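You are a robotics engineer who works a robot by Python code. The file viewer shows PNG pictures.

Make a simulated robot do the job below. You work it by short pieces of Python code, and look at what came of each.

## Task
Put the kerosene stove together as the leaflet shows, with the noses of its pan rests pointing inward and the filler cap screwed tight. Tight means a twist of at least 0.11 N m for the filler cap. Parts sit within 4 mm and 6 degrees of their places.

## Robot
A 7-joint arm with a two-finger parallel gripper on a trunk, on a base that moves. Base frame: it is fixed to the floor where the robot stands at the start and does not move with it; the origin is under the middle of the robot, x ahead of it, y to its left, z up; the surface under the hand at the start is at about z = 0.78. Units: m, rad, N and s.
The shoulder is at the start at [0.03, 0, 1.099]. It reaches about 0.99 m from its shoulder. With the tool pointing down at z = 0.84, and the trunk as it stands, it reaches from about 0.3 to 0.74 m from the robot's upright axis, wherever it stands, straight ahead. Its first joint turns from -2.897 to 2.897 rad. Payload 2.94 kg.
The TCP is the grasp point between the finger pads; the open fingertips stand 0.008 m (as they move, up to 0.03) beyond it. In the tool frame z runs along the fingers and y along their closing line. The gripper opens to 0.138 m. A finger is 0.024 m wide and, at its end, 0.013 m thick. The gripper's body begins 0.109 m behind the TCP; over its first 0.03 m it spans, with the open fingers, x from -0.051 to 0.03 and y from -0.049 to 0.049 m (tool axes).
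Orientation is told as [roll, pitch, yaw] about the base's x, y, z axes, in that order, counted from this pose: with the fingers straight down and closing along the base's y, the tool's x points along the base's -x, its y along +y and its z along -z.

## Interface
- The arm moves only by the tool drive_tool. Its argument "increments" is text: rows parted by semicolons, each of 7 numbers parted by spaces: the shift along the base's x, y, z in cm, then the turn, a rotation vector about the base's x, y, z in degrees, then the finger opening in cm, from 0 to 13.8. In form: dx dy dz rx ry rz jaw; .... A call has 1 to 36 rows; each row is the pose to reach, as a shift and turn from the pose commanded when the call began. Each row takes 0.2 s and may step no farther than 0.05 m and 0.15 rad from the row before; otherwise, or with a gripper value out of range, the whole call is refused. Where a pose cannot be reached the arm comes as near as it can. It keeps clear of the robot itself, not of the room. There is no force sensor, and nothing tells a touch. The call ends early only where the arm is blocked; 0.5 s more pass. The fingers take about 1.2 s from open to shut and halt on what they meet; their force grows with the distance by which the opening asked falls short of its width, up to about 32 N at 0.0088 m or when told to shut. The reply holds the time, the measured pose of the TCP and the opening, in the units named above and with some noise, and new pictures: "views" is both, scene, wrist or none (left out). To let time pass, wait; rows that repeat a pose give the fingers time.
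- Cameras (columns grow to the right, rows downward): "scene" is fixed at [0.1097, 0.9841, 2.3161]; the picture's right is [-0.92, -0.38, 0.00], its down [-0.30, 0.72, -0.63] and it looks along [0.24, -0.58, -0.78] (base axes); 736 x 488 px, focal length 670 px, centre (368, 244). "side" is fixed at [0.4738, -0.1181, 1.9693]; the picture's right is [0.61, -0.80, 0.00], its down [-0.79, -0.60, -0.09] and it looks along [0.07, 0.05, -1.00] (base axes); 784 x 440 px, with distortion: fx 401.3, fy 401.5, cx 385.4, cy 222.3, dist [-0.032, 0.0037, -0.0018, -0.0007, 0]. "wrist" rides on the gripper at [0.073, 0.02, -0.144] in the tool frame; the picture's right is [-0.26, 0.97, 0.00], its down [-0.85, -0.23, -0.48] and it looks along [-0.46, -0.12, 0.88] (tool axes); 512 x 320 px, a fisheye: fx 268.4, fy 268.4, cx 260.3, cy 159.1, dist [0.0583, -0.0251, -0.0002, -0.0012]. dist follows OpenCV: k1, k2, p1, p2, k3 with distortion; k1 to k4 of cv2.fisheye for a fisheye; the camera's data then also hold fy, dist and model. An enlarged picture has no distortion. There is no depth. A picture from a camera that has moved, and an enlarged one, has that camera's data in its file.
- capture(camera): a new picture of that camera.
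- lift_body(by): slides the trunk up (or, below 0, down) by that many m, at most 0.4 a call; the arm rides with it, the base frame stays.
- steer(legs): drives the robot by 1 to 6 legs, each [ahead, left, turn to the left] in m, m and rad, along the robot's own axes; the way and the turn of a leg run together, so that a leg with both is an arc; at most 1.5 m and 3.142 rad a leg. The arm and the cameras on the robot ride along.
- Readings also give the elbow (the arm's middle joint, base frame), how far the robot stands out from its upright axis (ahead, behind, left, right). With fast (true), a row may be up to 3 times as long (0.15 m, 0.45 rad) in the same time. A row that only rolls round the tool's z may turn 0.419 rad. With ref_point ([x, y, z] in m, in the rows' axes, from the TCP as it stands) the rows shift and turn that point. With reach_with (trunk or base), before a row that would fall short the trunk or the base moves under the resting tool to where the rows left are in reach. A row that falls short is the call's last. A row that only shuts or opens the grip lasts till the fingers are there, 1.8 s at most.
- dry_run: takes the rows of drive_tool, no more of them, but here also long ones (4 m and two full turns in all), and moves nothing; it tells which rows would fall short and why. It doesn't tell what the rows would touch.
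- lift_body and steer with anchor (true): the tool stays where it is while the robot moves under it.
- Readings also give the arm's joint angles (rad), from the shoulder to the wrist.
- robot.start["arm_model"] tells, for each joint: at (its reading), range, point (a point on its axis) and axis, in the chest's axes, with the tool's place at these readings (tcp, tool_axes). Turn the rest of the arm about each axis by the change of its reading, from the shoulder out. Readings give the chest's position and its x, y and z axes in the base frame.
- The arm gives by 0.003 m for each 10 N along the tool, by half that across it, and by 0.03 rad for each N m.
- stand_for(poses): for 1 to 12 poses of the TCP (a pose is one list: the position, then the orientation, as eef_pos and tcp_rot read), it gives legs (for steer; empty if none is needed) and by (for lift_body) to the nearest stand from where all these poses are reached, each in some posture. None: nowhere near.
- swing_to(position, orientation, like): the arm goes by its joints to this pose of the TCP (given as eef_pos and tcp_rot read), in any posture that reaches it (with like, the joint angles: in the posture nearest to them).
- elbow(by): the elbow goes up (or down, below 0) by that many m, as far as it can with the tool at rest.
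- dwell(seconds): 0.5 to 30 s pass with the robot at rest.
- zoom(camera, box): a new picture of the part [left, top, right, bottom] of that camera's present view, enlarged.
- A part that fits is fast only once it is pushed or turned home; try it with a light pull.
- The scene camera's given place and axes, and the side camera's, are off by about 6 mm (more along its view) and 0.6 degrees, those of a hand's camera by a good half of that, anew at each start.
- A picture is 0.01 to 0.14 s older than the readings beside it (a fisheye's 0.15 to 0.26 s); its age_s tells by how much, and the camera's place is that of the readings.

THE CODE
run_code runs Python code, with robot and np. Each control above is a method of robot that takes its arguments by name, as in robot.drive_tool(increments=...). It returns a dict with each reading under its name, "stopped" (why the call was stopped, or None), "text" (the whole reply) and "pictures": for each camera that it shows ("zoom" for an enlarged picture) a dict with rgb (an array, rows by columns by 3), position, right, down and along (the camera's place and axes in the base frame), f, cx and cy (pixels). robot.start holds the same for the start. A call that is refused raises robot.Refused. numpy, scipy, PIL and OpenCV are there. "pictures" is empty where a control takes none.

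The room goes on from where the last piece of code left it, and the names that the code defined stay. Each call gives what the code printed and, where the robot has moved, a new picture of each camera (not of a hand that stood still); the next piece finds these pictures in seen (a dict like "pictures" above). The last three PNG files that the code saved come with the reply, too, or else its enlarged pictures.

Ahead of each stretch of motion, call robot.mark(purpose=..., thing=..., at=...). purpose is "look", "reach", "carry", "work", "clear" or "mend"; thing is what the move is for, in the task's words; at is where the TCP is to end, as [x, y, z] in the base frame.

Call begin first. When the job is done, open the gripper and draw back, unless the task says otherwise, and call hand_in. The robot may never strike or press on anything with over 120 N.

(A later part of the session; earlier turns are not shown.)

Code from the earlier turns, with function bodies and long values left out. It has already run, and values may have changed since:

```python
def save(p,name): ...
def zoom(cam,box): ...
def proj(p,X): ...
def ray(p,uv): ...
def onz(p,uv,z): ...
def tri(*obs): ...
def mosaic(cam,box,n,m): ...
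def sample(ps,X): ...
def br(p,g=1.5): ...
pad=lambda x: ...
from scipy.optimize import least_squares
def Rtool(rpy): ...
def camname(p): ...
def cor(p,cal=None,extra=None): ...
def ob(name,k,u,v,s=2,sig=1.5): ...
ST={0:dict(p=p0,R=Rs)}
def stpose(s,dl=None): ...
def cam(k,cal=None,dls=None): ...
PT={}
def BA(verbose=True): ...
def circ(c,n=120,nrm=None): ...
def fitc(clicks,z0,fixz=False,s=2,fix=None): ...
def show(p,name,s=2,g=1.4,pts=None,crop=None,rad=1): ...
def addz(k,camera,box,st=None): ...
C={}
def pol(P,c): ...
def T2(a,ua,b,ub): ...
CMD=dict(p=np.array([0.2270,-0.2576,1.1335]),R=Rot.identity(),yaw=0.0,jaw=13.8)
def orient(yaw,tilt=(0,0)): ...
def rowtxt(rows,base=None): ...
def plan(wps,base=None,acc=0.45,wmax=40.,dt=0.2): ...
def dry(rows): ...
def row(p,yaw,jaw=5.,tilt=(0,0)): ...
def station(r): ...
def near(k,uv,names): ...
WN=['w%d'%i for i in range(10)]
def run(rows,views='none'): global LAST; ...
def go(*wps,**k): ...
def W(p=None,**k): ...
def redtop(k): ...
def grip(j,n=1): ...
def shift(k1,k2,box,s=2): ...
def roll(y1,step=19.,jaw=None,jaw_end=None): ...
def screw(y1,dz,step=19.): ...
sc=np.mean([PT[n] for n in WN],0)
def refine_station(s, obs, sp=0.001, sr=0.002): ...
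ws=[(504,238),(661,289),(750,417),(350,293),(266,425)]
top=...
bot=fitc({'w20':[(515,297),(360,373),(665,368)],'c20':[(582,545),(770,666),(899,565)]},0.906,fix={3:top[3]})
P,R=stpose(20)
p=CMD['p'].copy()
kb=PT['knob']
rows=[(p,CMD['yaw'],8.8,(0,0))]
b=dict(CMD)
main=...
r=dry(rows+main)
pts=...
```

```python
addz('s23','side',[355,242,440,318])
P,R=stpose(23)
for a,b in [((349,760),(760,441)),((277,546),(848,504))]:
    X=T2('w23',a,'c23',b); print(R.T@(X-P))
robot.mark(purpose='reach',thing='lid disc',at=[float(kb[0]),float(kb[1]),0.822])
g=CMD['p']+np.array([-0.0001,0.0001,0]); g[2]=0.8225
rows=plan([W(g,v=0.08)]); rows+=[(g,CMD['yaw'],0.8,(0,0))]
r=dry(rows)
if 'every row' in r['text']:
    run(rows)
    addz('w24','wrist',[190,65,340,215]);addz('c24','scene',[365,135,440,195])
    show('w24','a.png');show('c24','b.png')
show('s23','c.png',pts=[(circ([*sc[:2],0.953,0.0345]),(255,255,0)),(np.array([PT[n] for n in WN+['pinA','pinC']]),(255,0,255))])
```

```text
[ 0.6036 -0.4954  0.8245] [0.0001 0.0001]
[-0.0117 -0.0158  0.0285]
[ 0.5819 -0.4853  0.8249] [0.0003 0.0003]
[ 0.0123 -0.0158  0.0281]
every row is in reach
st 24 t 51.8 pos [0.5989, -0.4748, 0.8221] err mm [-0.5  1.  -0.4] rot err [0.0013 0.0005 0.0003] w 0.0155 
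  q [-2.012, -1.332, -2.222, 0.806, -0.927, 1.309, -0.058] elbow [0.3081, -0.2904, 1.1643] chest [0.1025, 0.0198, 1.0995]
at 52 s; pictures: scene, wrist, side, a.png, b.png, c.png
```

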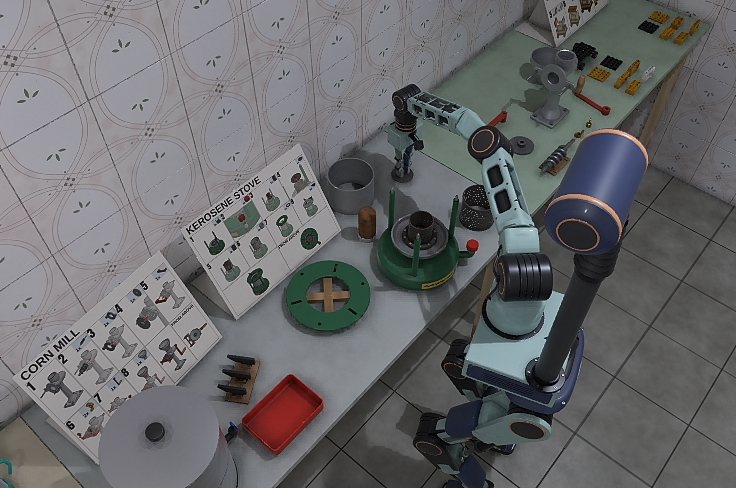

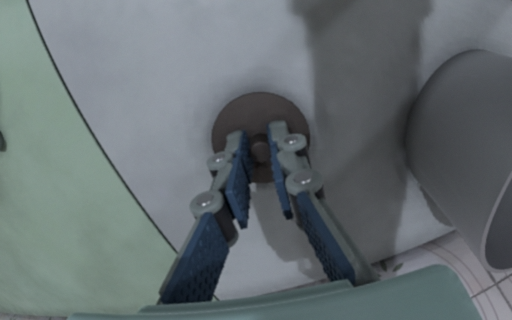

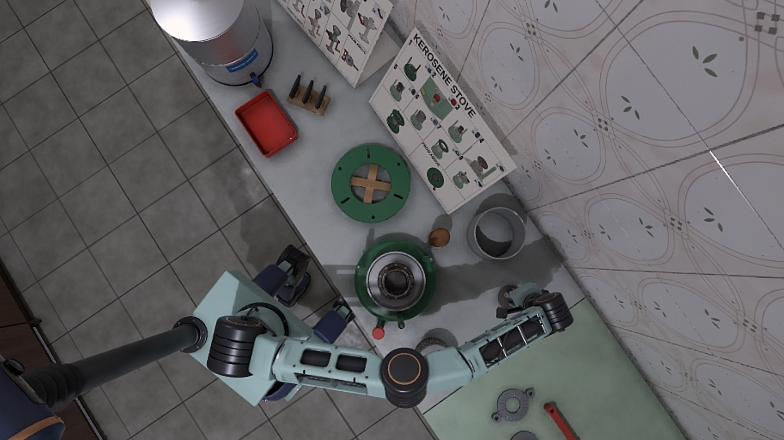

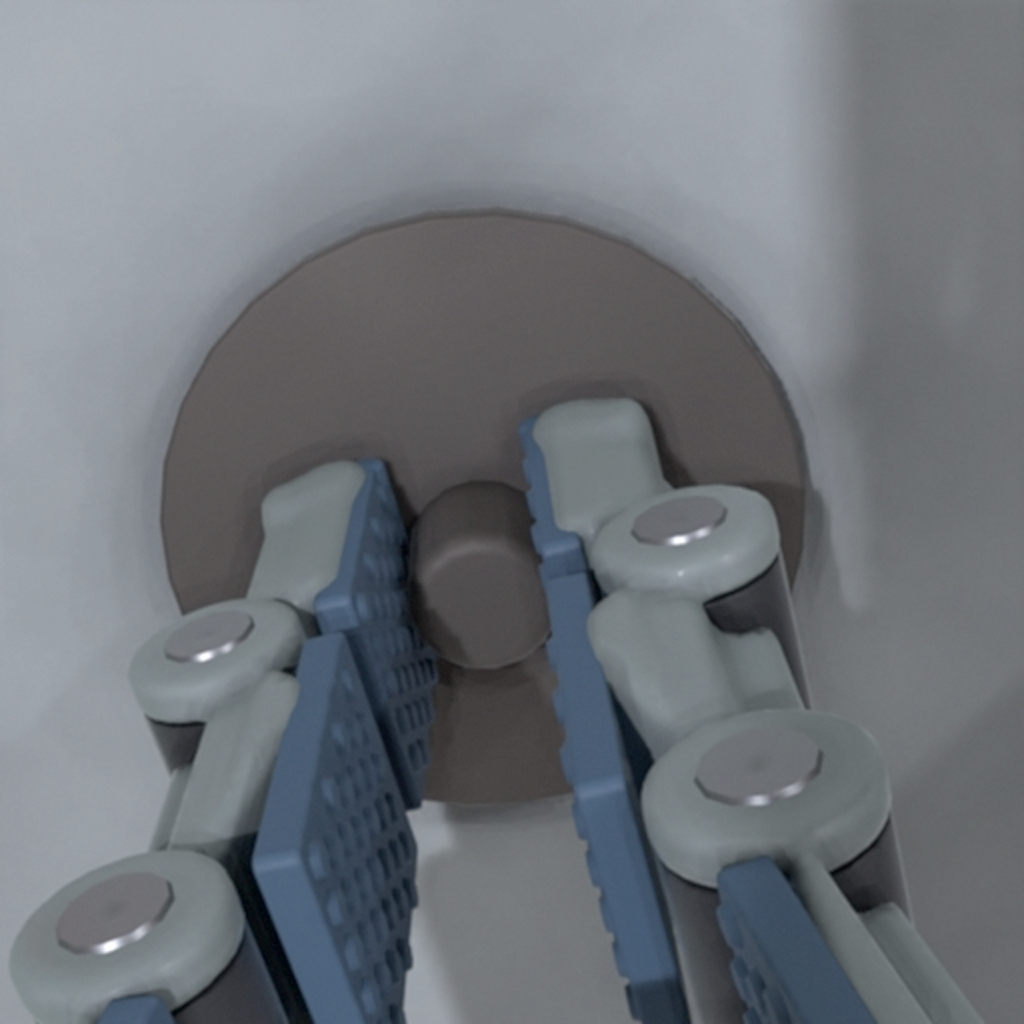

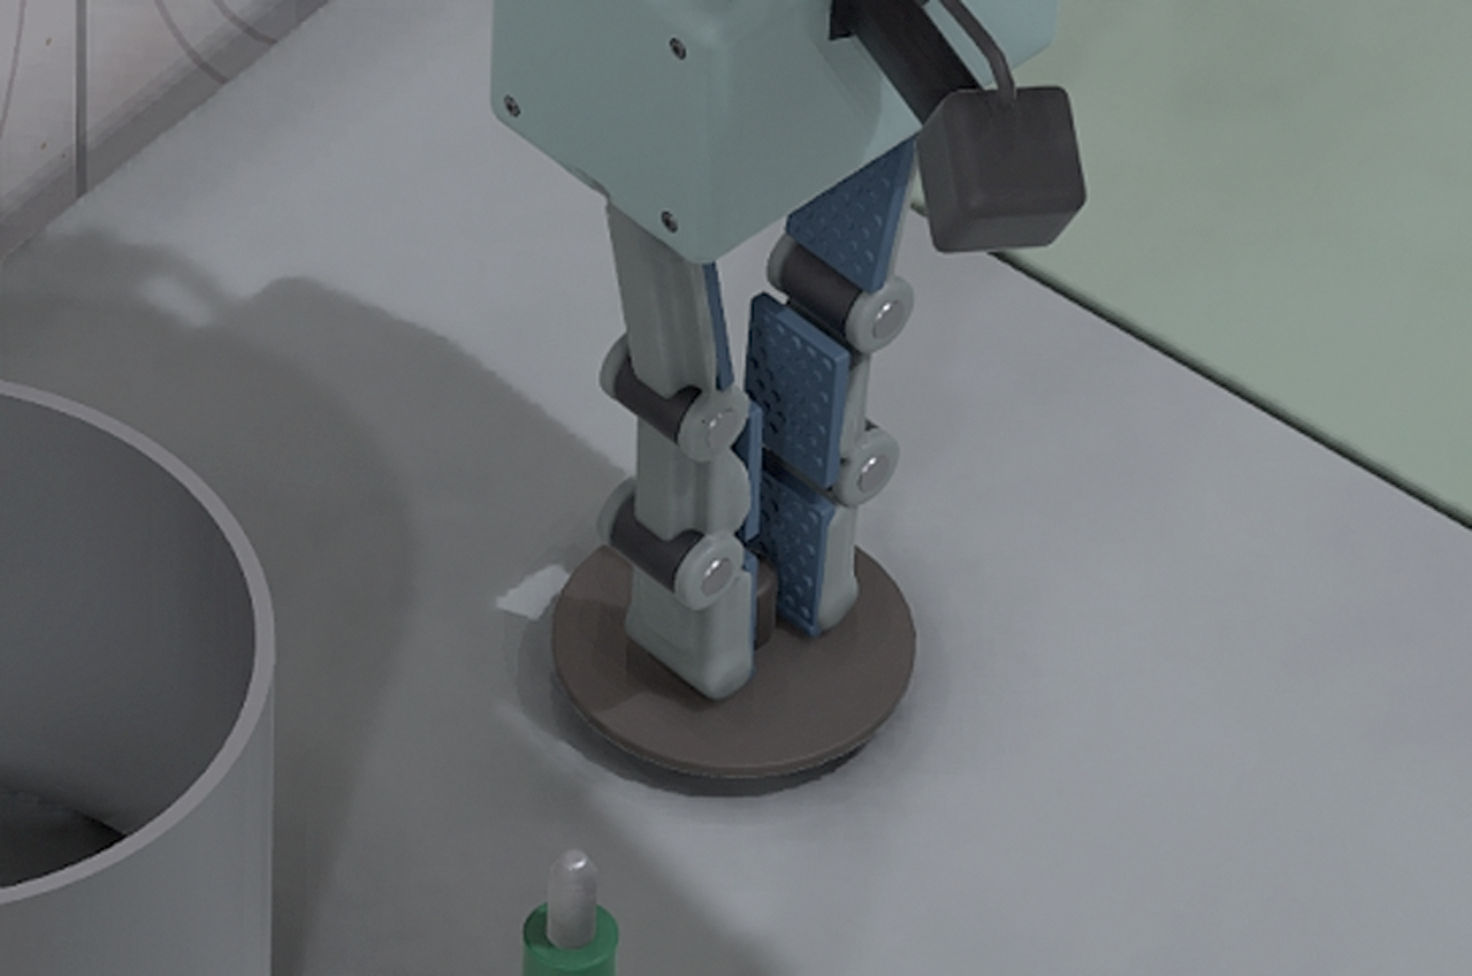

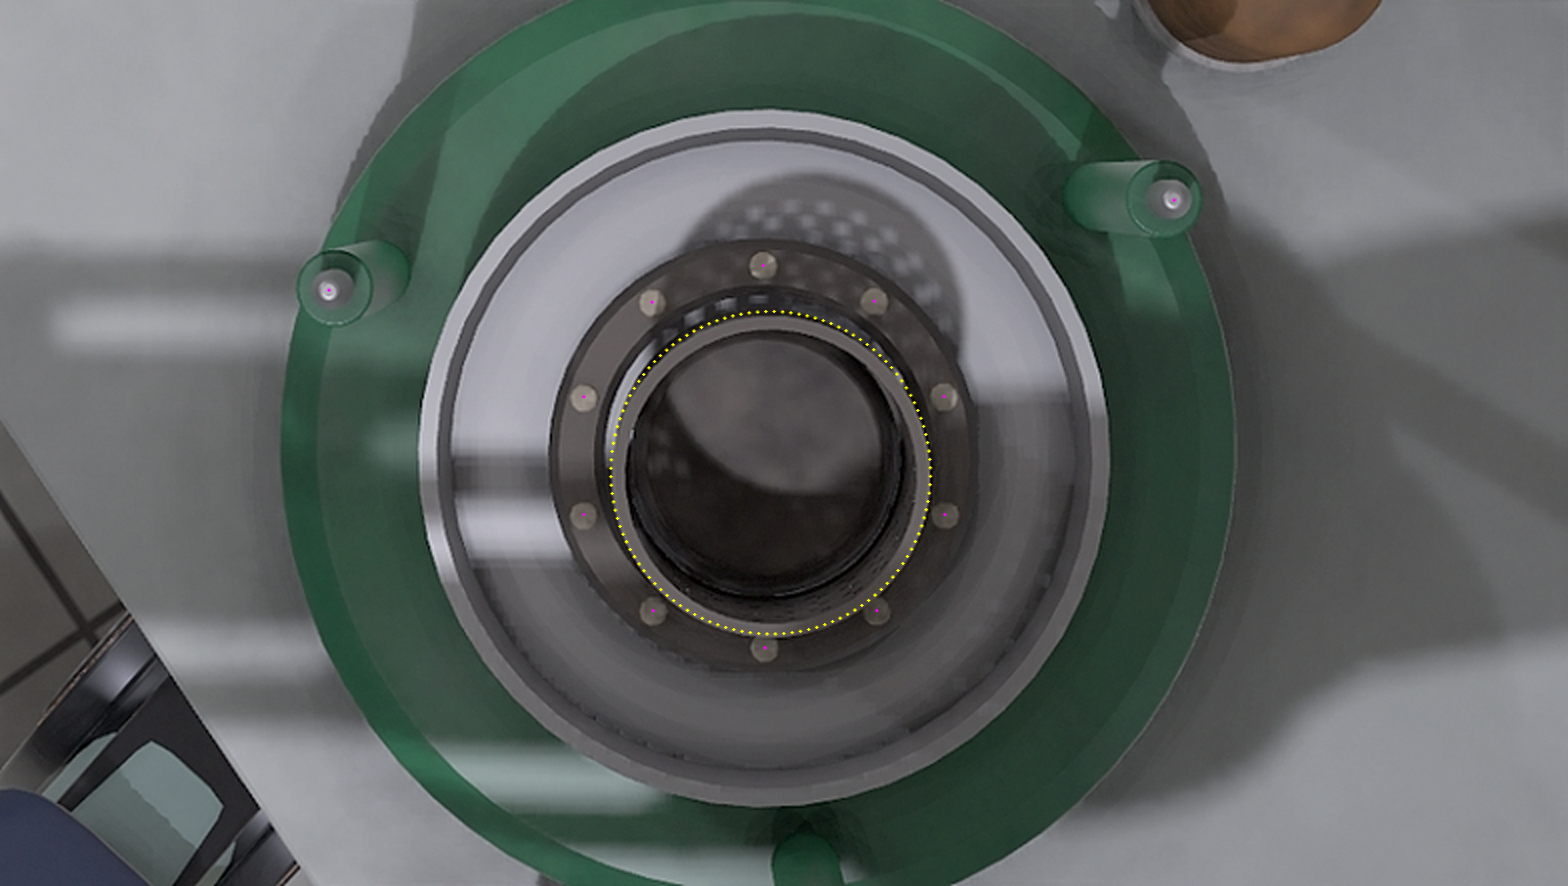

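```python
it=fitc({'s23':[(612,475),(931,475),(771,315),(771,636)],'c23s':[(586,392),(918,395),(750,265),(758,518)]},0.953)
robot.mark(purpose='carry',thing='lid disc',at=[float(it[0]),float(it[1]),0.988])
p=CMD['p'].copy()
rows=plan([W([p[0]-0.003,p[1]+0.003,0.90],r=0.04),W([0.53,-0.39,1.045],r=0.08),W([it[0],it[1],1.045],r=0.03,yaw=-20),W([it[0],it[1],1.006],v=0.1)])
r=dry(rows)
if 'every row' in r['text']:
    run(rows)
    addz('w25','wrist',[170,35,350,215]);addz('c25','scene',[380,180,460,255])
    pts=[(circ(it),(255,255,0)),(np.array([PT[n] for n in WN]),(255,0,255))]
    show('w25','a.png',pts=pts,g=1.8);show('c25','b.png',pts=pts,g=1.8)
```

```text
[ 0.4392 -0.1766  0.9531  0.0345] rms mm 0.24
every row is in reach
st 25 t 55.3 pos [0.4381, -0.176, 1.0039] err mm [-1.1  0.6 -2.1] rot err [ 0.001   0.0028 -0.0049] w 0.0155 
  q [-1.286, -0.414, -1.635, 2.128, -0.482, 1.042, 0.257] elbow [0.1231, -0.1306, 1.4274] chest [0.1036, 0.0201, 1.0988]
at 55 s; pictures: scene, wrist, side, a.png, b.png
```

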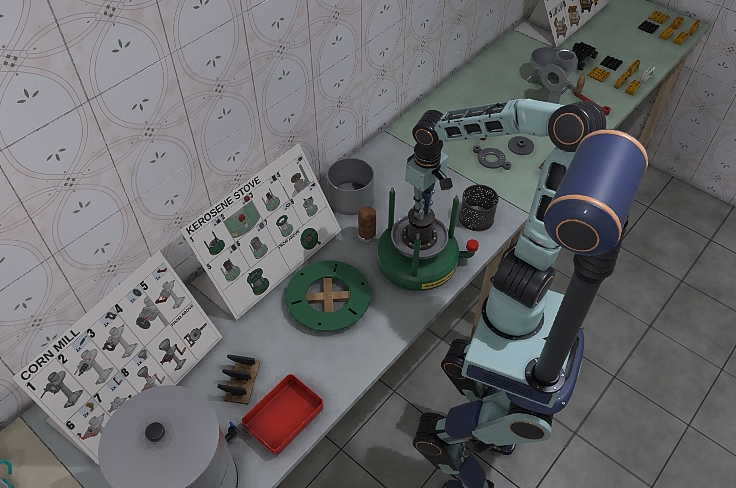

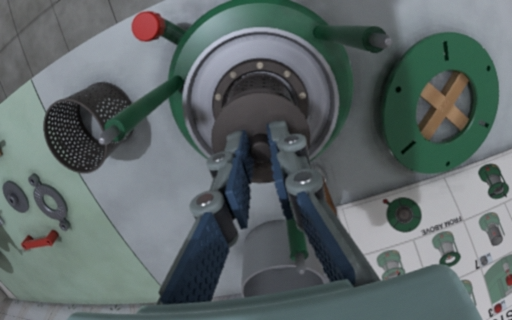

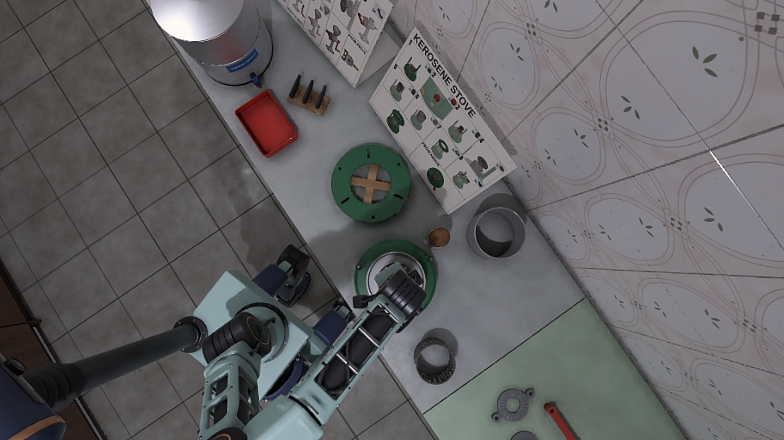

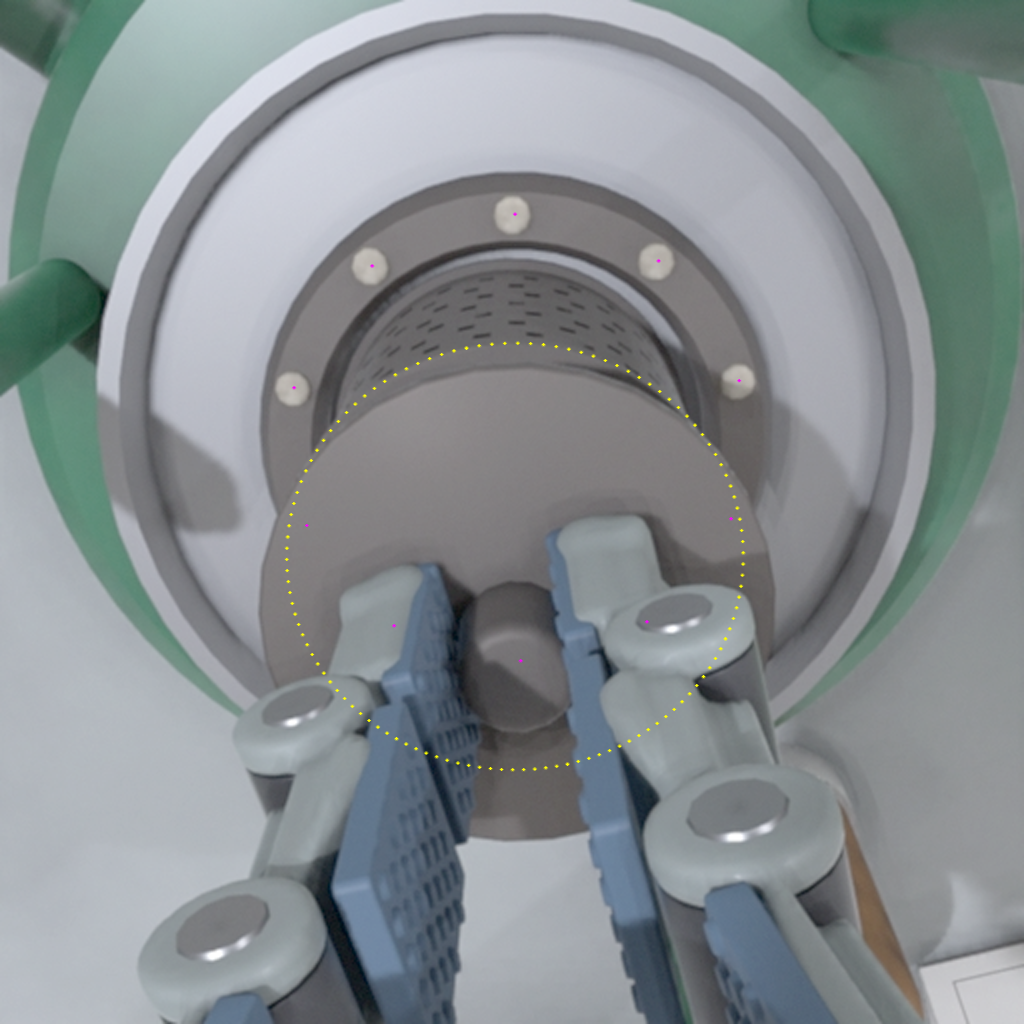

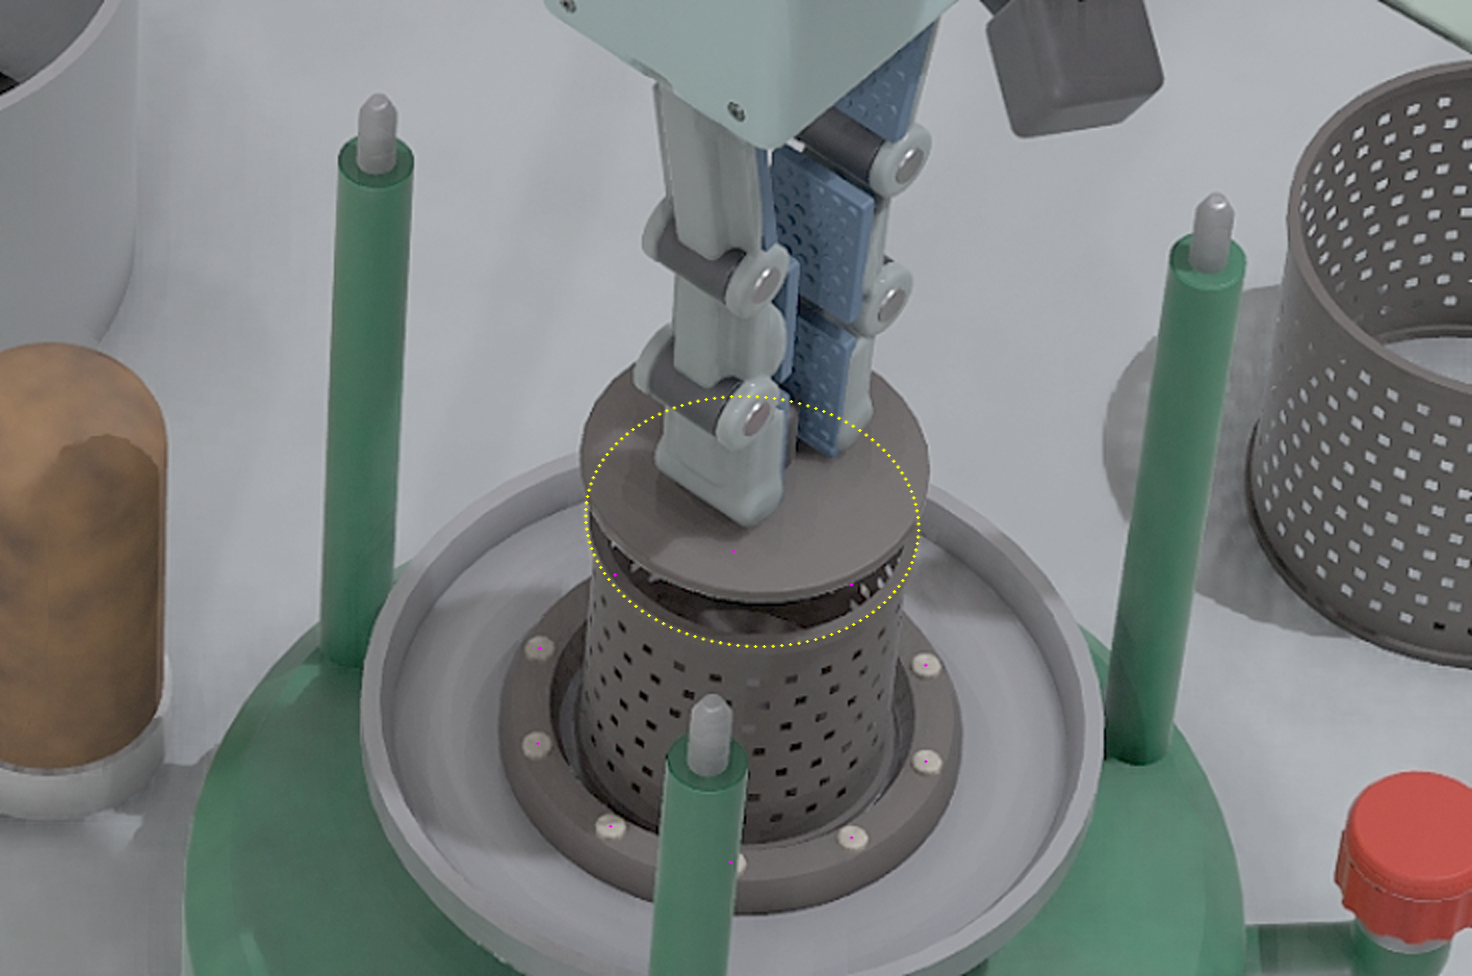

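```python
ws=[(512,216),(656,262),(738,382),(370,267),(292,389)]
refine_station(25,[(PT[near('w25',uv,WN)],'w25',uv,1.5) for uv in ws])
d=fitc({'w25':[(260,600),(774,590),(517,368),(520,839)],'c25':[(581,455),(929,465),(762,592)]},0.973)
dx=it[:2]-d[:2]; print(dx, 'flange top above sleeve',d[2]-it[2])
p=CMD['p'].copy(); p[:2]+=dx
zt=p[2]-(d[2]-it[2]-0.003)-0.0008; print(zt)
if np.abs(dx).max()<0.003:
    go(W([p[0],p[1],p[2]-0.004],v=0.04,r=0.003),W([p[0],p[1],zt],v=0.03))
    addz('w26','wrist',[170,35,350,215]);addz('c26','scene',[380,180,460,255])
    pts=[(circ([it[0],it[1],it[2]+0.003,0.036]),(255,255,0))]
    show('w26','a.png',pts=pts,g=1.8);show('c26','b.png',pts=pts,g=1.8)
```

```text
station 25 [ 0.0001  0.     -0.0002  0.0001  0.0004 -0.0002] res [ 0.5 -0.4  0.2  0.1 -0.6 -0.1 -0.   0.2 -0.1  0.1]
[ 0.4395 -0.1759  0.972   0.0357] rms mm 0.13
[-0.0003 -0.0007] flange top above sleeve 0.018947231912941565
0.9892527680870584
st 26 t 56.2 pos [0.439, -0.1782, 0.9886] err mm [ 0.1 -1.  -0.7] rot err [ 0.0017  0.0047 -0.0049] w 0.0155 
  q [-1.337, -0.431, -1.695, 2.147, -0.513, 1.005, 0.278] elbow [0.1282, -0.1355, 1.4238] chest [0.1033, 0.0202, 1.0989]
at 56 s; pictures: scene, wrist, side, a.png, b.png
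```

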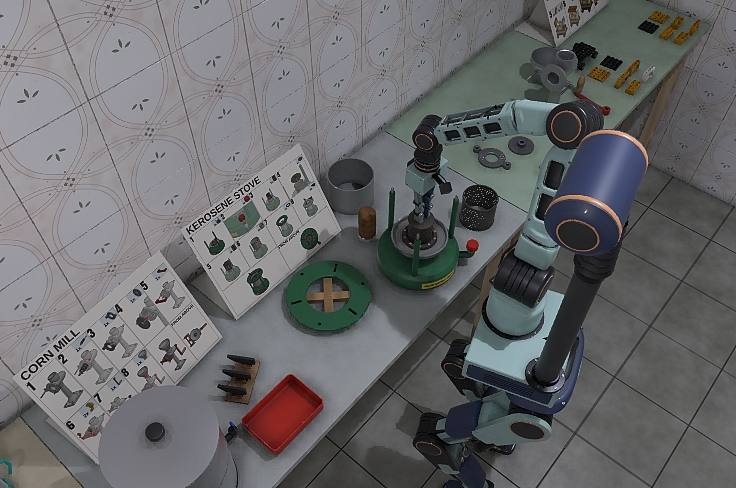

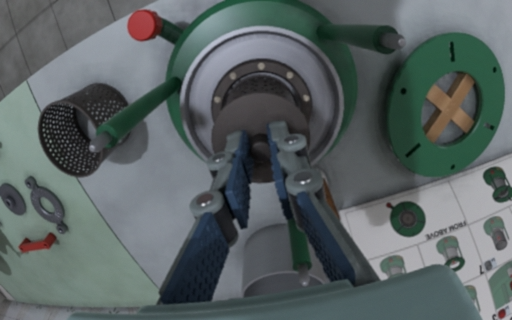

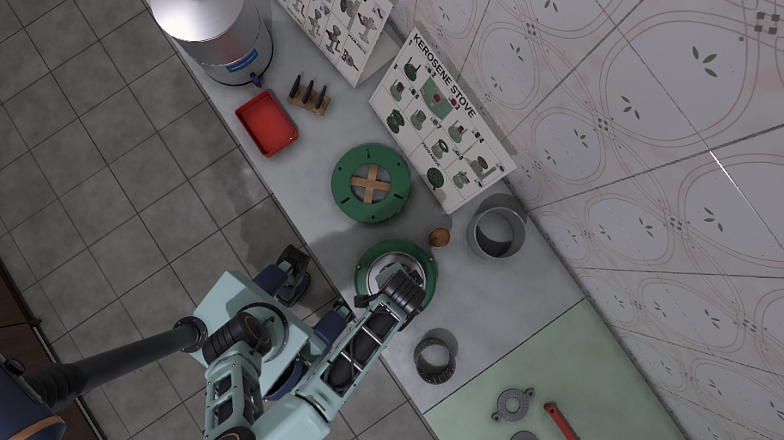

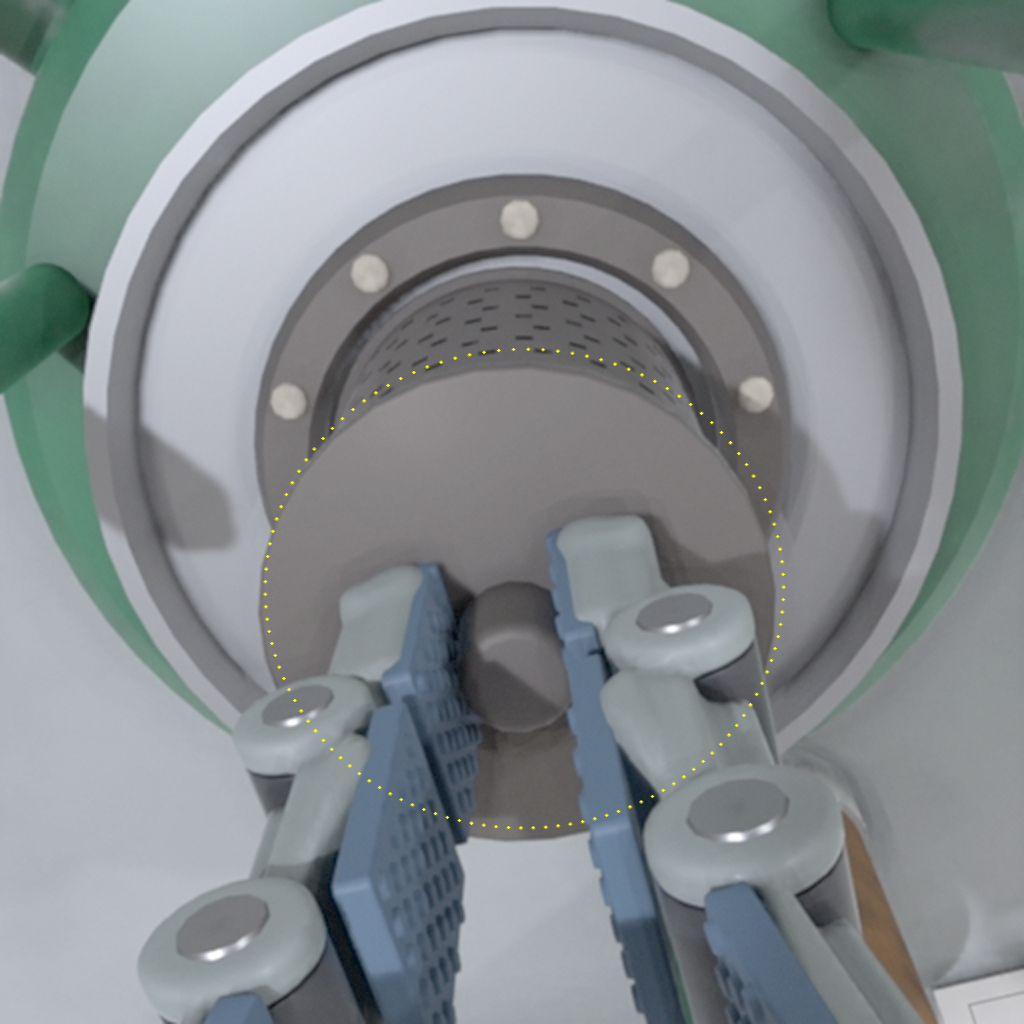

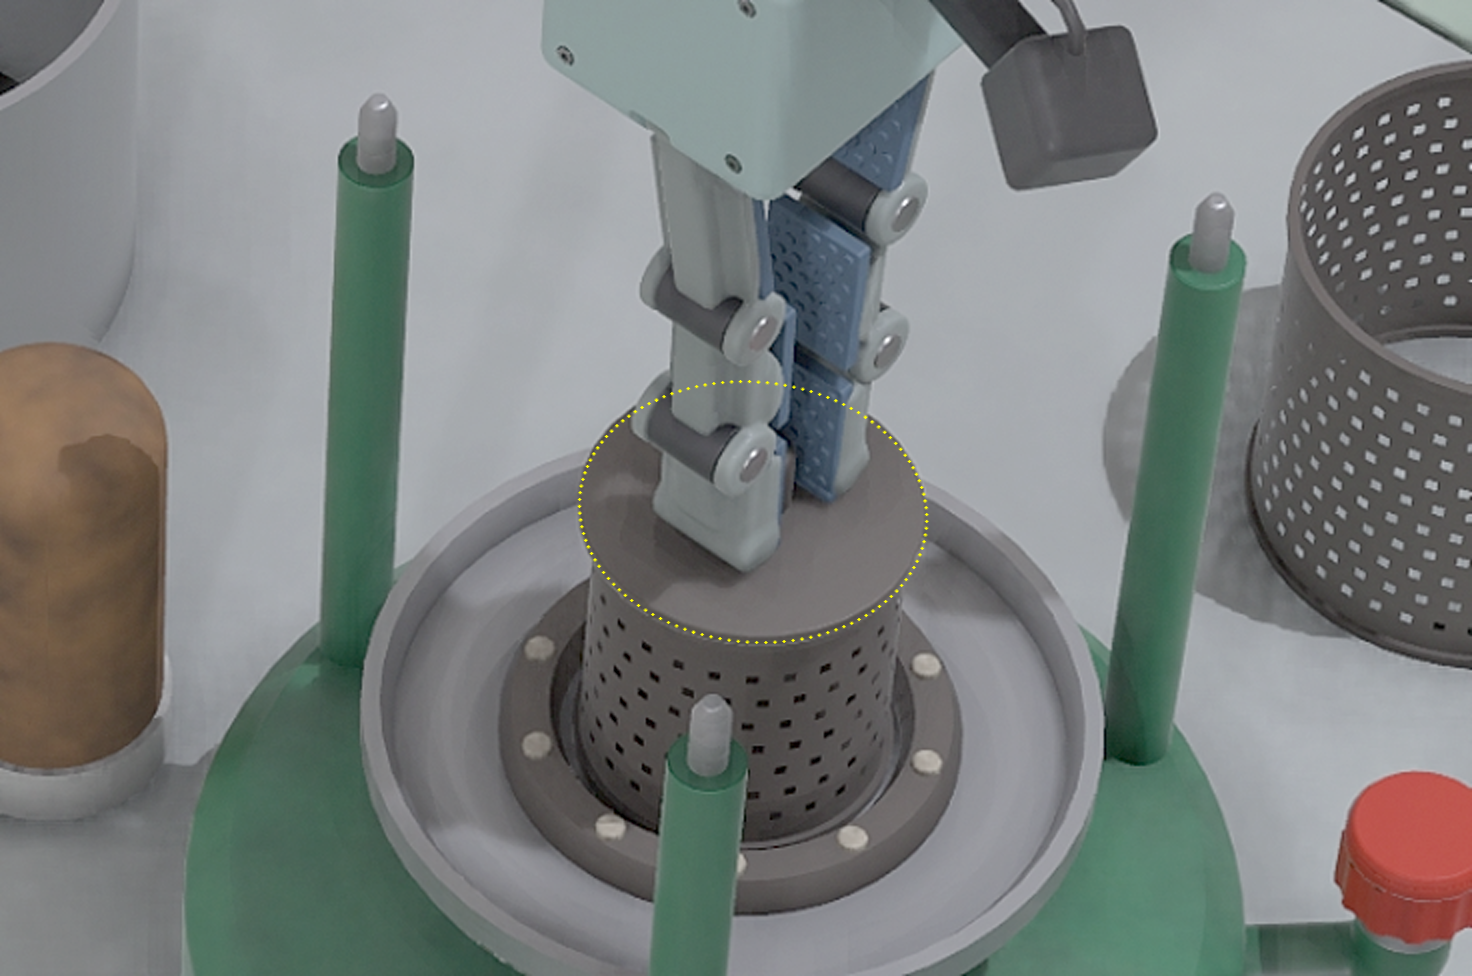

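```python
p=CMD['p']+np.array([-0.0005,0.0006,-0.002])
run([(p,CMD['yaw'],0.8,(0,0))]*2)
addz('c27','scene',[380,180,460,255]); print(shift('c26','c27',(800,530,930,640)),shift('c26','c27',(960,50,1180,200)))
robot.mark(purpose='clear',thing='lid disc',at=[0.439,-0.177,1.05])
oc=C['out_top']
rows=[(p,CMD['yaw'],3.2,(0,0))]
b=dict(CMD);b['jaw']=3.2
main=plan([W([p[0],p[1],1.07],r=0.04),W([oc[0],oc[1],1.07],jaw=13.0,r=0.09),W([oc[0],oc[1],0.905],yaw=-17)],base=b)
print(len(main)); r=dry(rows+main)
if 'every row' in r['text']:
    run(rows)
    robot.mark(purpose='reach',thing='outer perforated sleeve',at=[float(oc[0]),float(oc[1]),0.866])
    run(main)
    addz('w29','wrist',[150,40,370,260]);addz('c29','scene',[435,165,525,245]);addz('c29s','scene',[380,180,460,255])
    pts=[(circ(oc),(255,255,0))]
    show('w29','a.png',pts=pts);show('c29','b.png',pts=pts);show('c29s','c.png',pts=[(circ([it[0],it[1],it[2]+0.003,0.036]),(255,255,0))])
```

```text
st 27 t 56.6 pos [0.439, -0.1782, 0.9885] err mm [ 0.6 -1.6  1.2] rot err [ 0.001   0.0028 -0.0049] w 0.0155 
  q [-1.339, -0.431, -1.696, 2.147, -0.515, 1.004, 0.278] elbow [0.1282, -0.1355, 1.4238] chest [0.1022, 0.0189, 1.0989]
(array([ 0.02, -0.09], dtype=float32), 0.995) (array([0.54, 0.87], dtype=float32), 0.988)
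13
every row is in reach
st 28 t 61.8 pos [0.4388, -0.1777, 0.9879] err mm [ 0.4 -1.1  0.6] rot err [ 0.0003  0.0009 -0.0049] w 0.0322 
  q [-1.337, -0.431, -1.695, 2.15, -0.515, 1.0, 0.279] elbow [0.1282, -0.1355, 1.4238] chest [0.1024, 0.0189, 1.0987]
st 29 t 64.8 pos [0.3269, -0.3959, 0.9069] err mm [-0.7  0.6  1.9] rot err [ 0.0024  0.0045 -0.0033] w 0.1294 
  q [-1.157, -0.822, -1.974, 1.909, -0.888, 1.056, -0.124] elbow [0.0513, -0.2439, 1.3334] chest [0.1028, 0.0205, 1.0983]
at 65 s; pictures: scene, wrist, side, a.png, b.png, c.png
```

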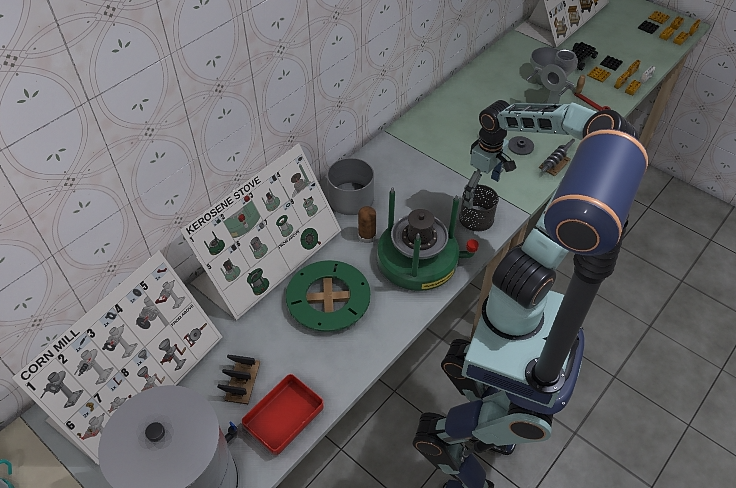

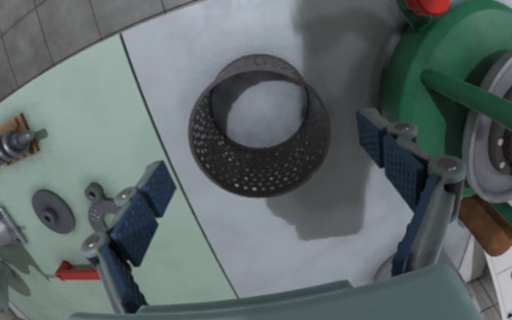

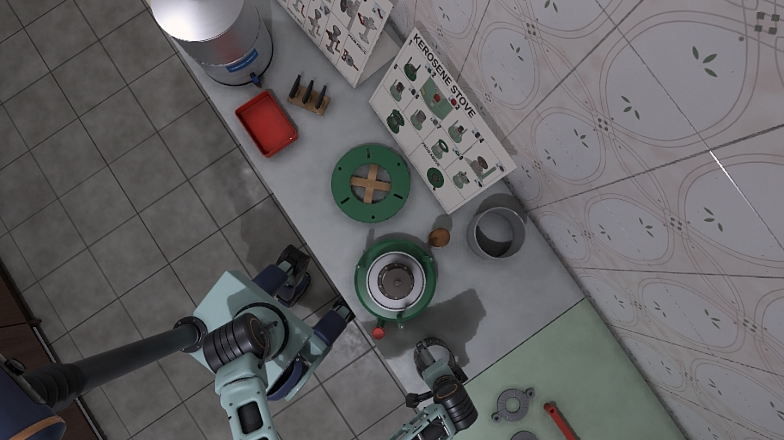

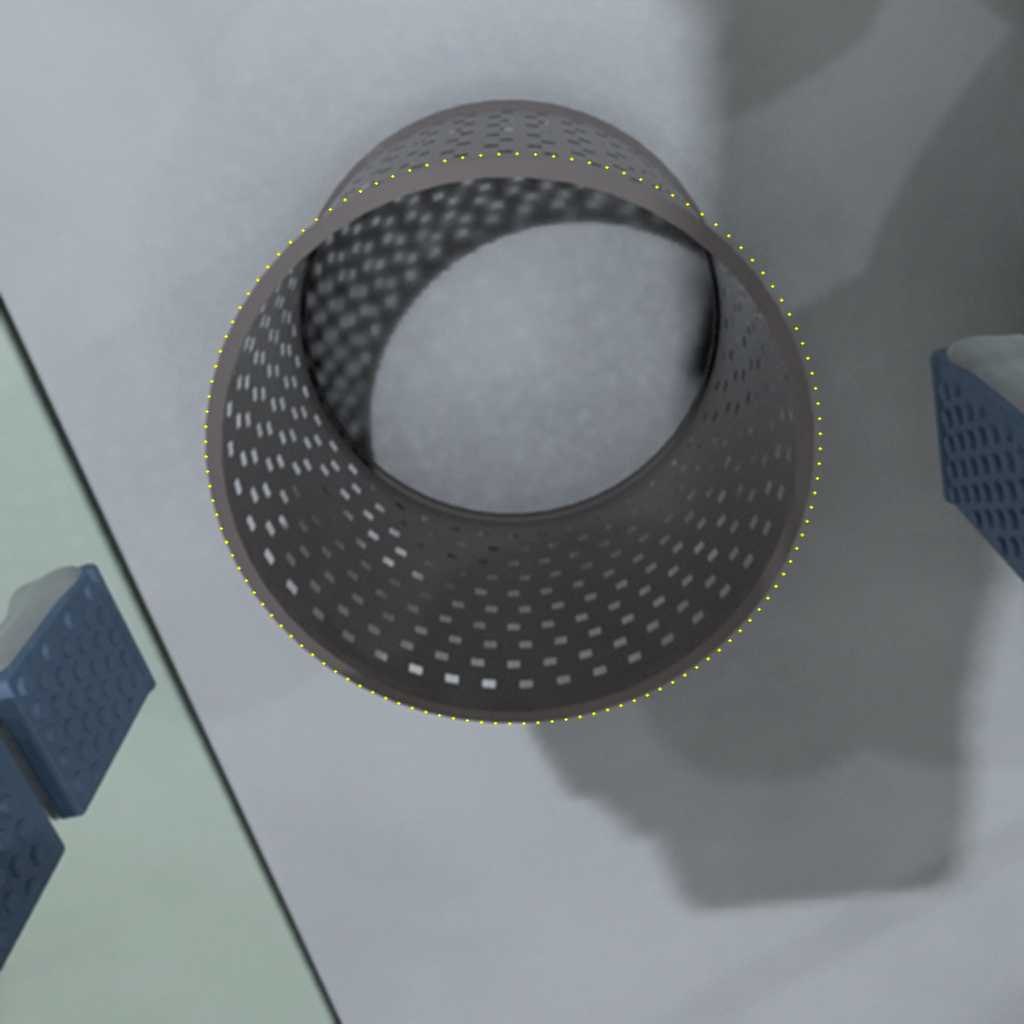

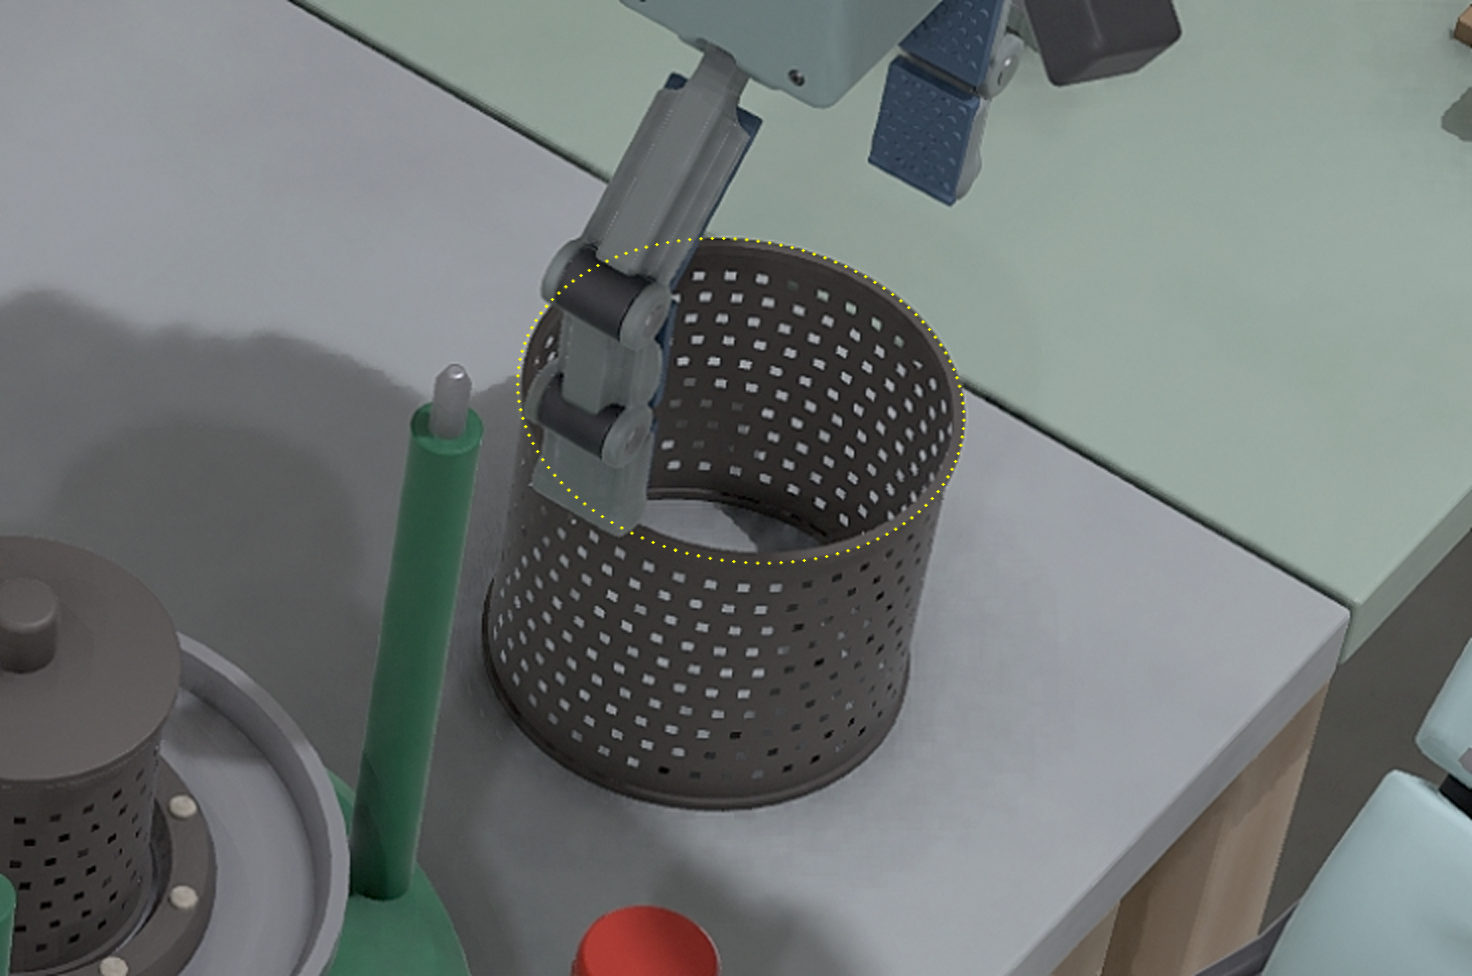

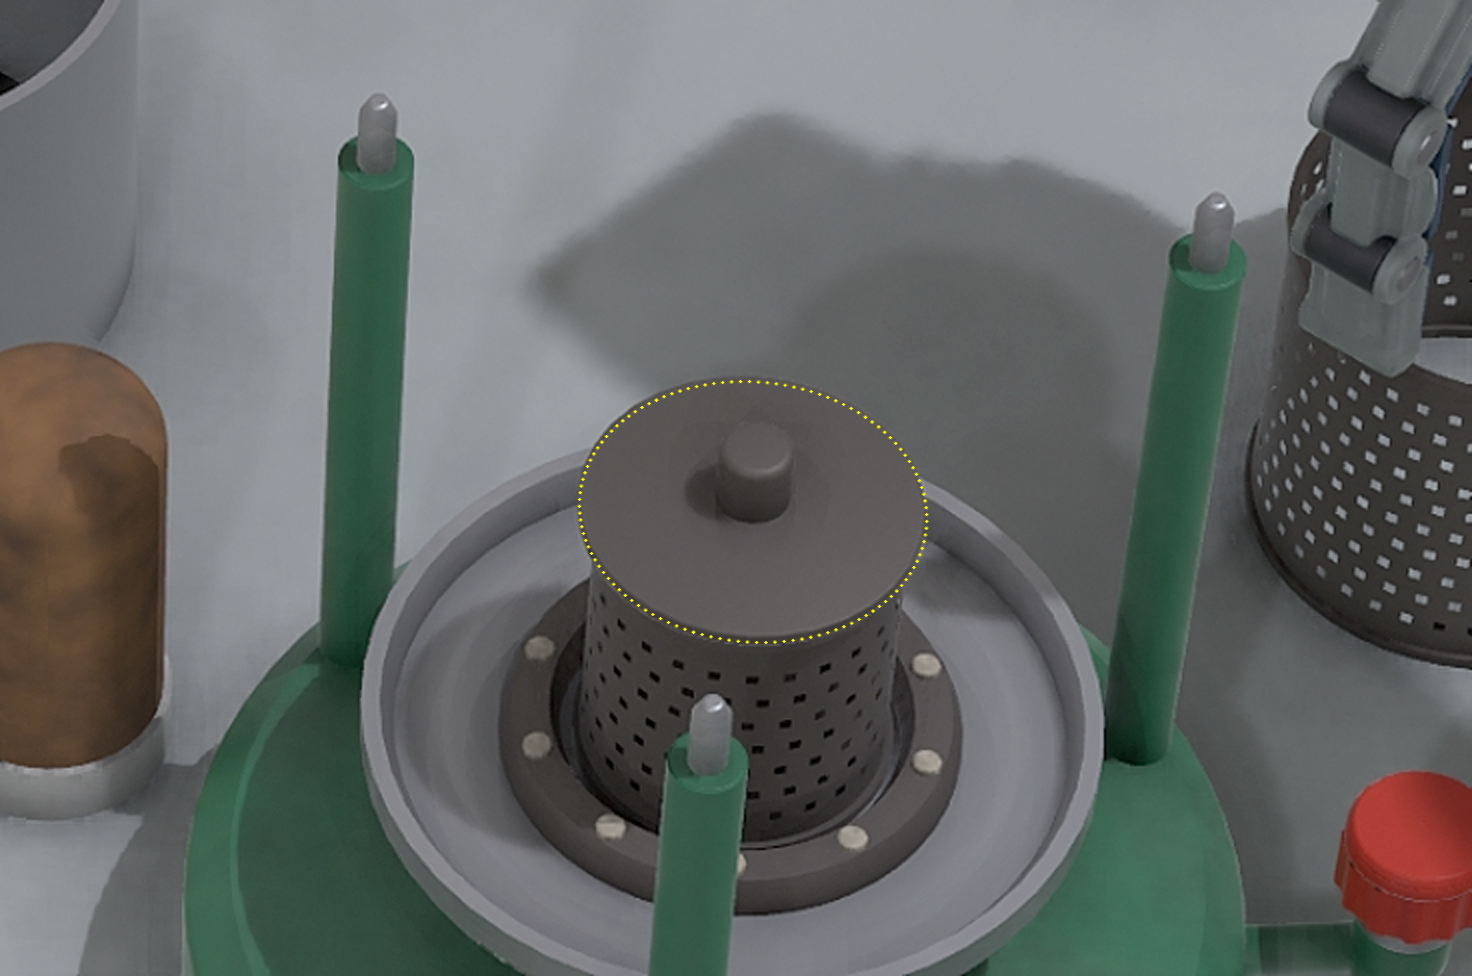

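```python
g=CMD['p']+np.array([0.0003,-0.0006,0]); g[2]=0.865
rows=plan([W(g,v=0.12)]); rows+=[(g,CMD['yaw'],9.9,(0,0))]
r=run(rows)
addz('w30','wrist',[150,40,370,260]);show('w30','c.png')
if 0.10<r['gripper_width']<0.112:
    robot.mark(purpose='carry',thing='outer perforated sleeve',at=[float(sc[0]),float(sc[1]),0.97])
    rows=plan([W([g[0],g[1],1.14],r=0.06),W([sc[0],sc[1],1.14],r=0.05),W([sc[0],sc[1],1.07],r=0.01),W([sc[0],sc[1],0.992],v=0.12)])
    r=dry(rows)
    if 'every row' in r['text']:
        run(rows)
        addz('w31','wrist',[150,20,370,240]);addz('c31','scene',[380,185,460,260])
        pts=[(np.array([PT[n] for n in WN]),(255,0,255)),(circ(C['dish']),(255,255,0))]
        show('w31','a.png',pts=pts,g=1.8);show('c31','b.png',pts=pts,g=1.8)
```

```text
st 30 t 66.8 pos [0.3266, -0.3984, 0.8644] err mm [-1.3 -1.3 -0.6] rot err [-0.0048  0.0015 -0.0033] w 0.1069 
  q [-1.203, -0.88, -2.053, 1.93, -0.974, 0.977, -0.072] elbow [0.0568, -0.2587, 1.3141] chest [0.1027, 0.0206, 1.0983]
every row is in reach
st 31 t 70.8 pos [0.4406, -0.1745, 0.9908] err mm [ 1.1  1.6 -1.2] rot err [0.0006 0.0019 0.0007] w 0.1069 
  q [-1.365, -0.36, -1.747, 2.145, -0.431, 0.977, 0.157] elbow [0.1397, -0.1155, 1.4345] chest [0.1028, 0.0205, 1.0981]
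at 71 s; pictures: scene, wrist, side, c.png, a.png, b.png
```

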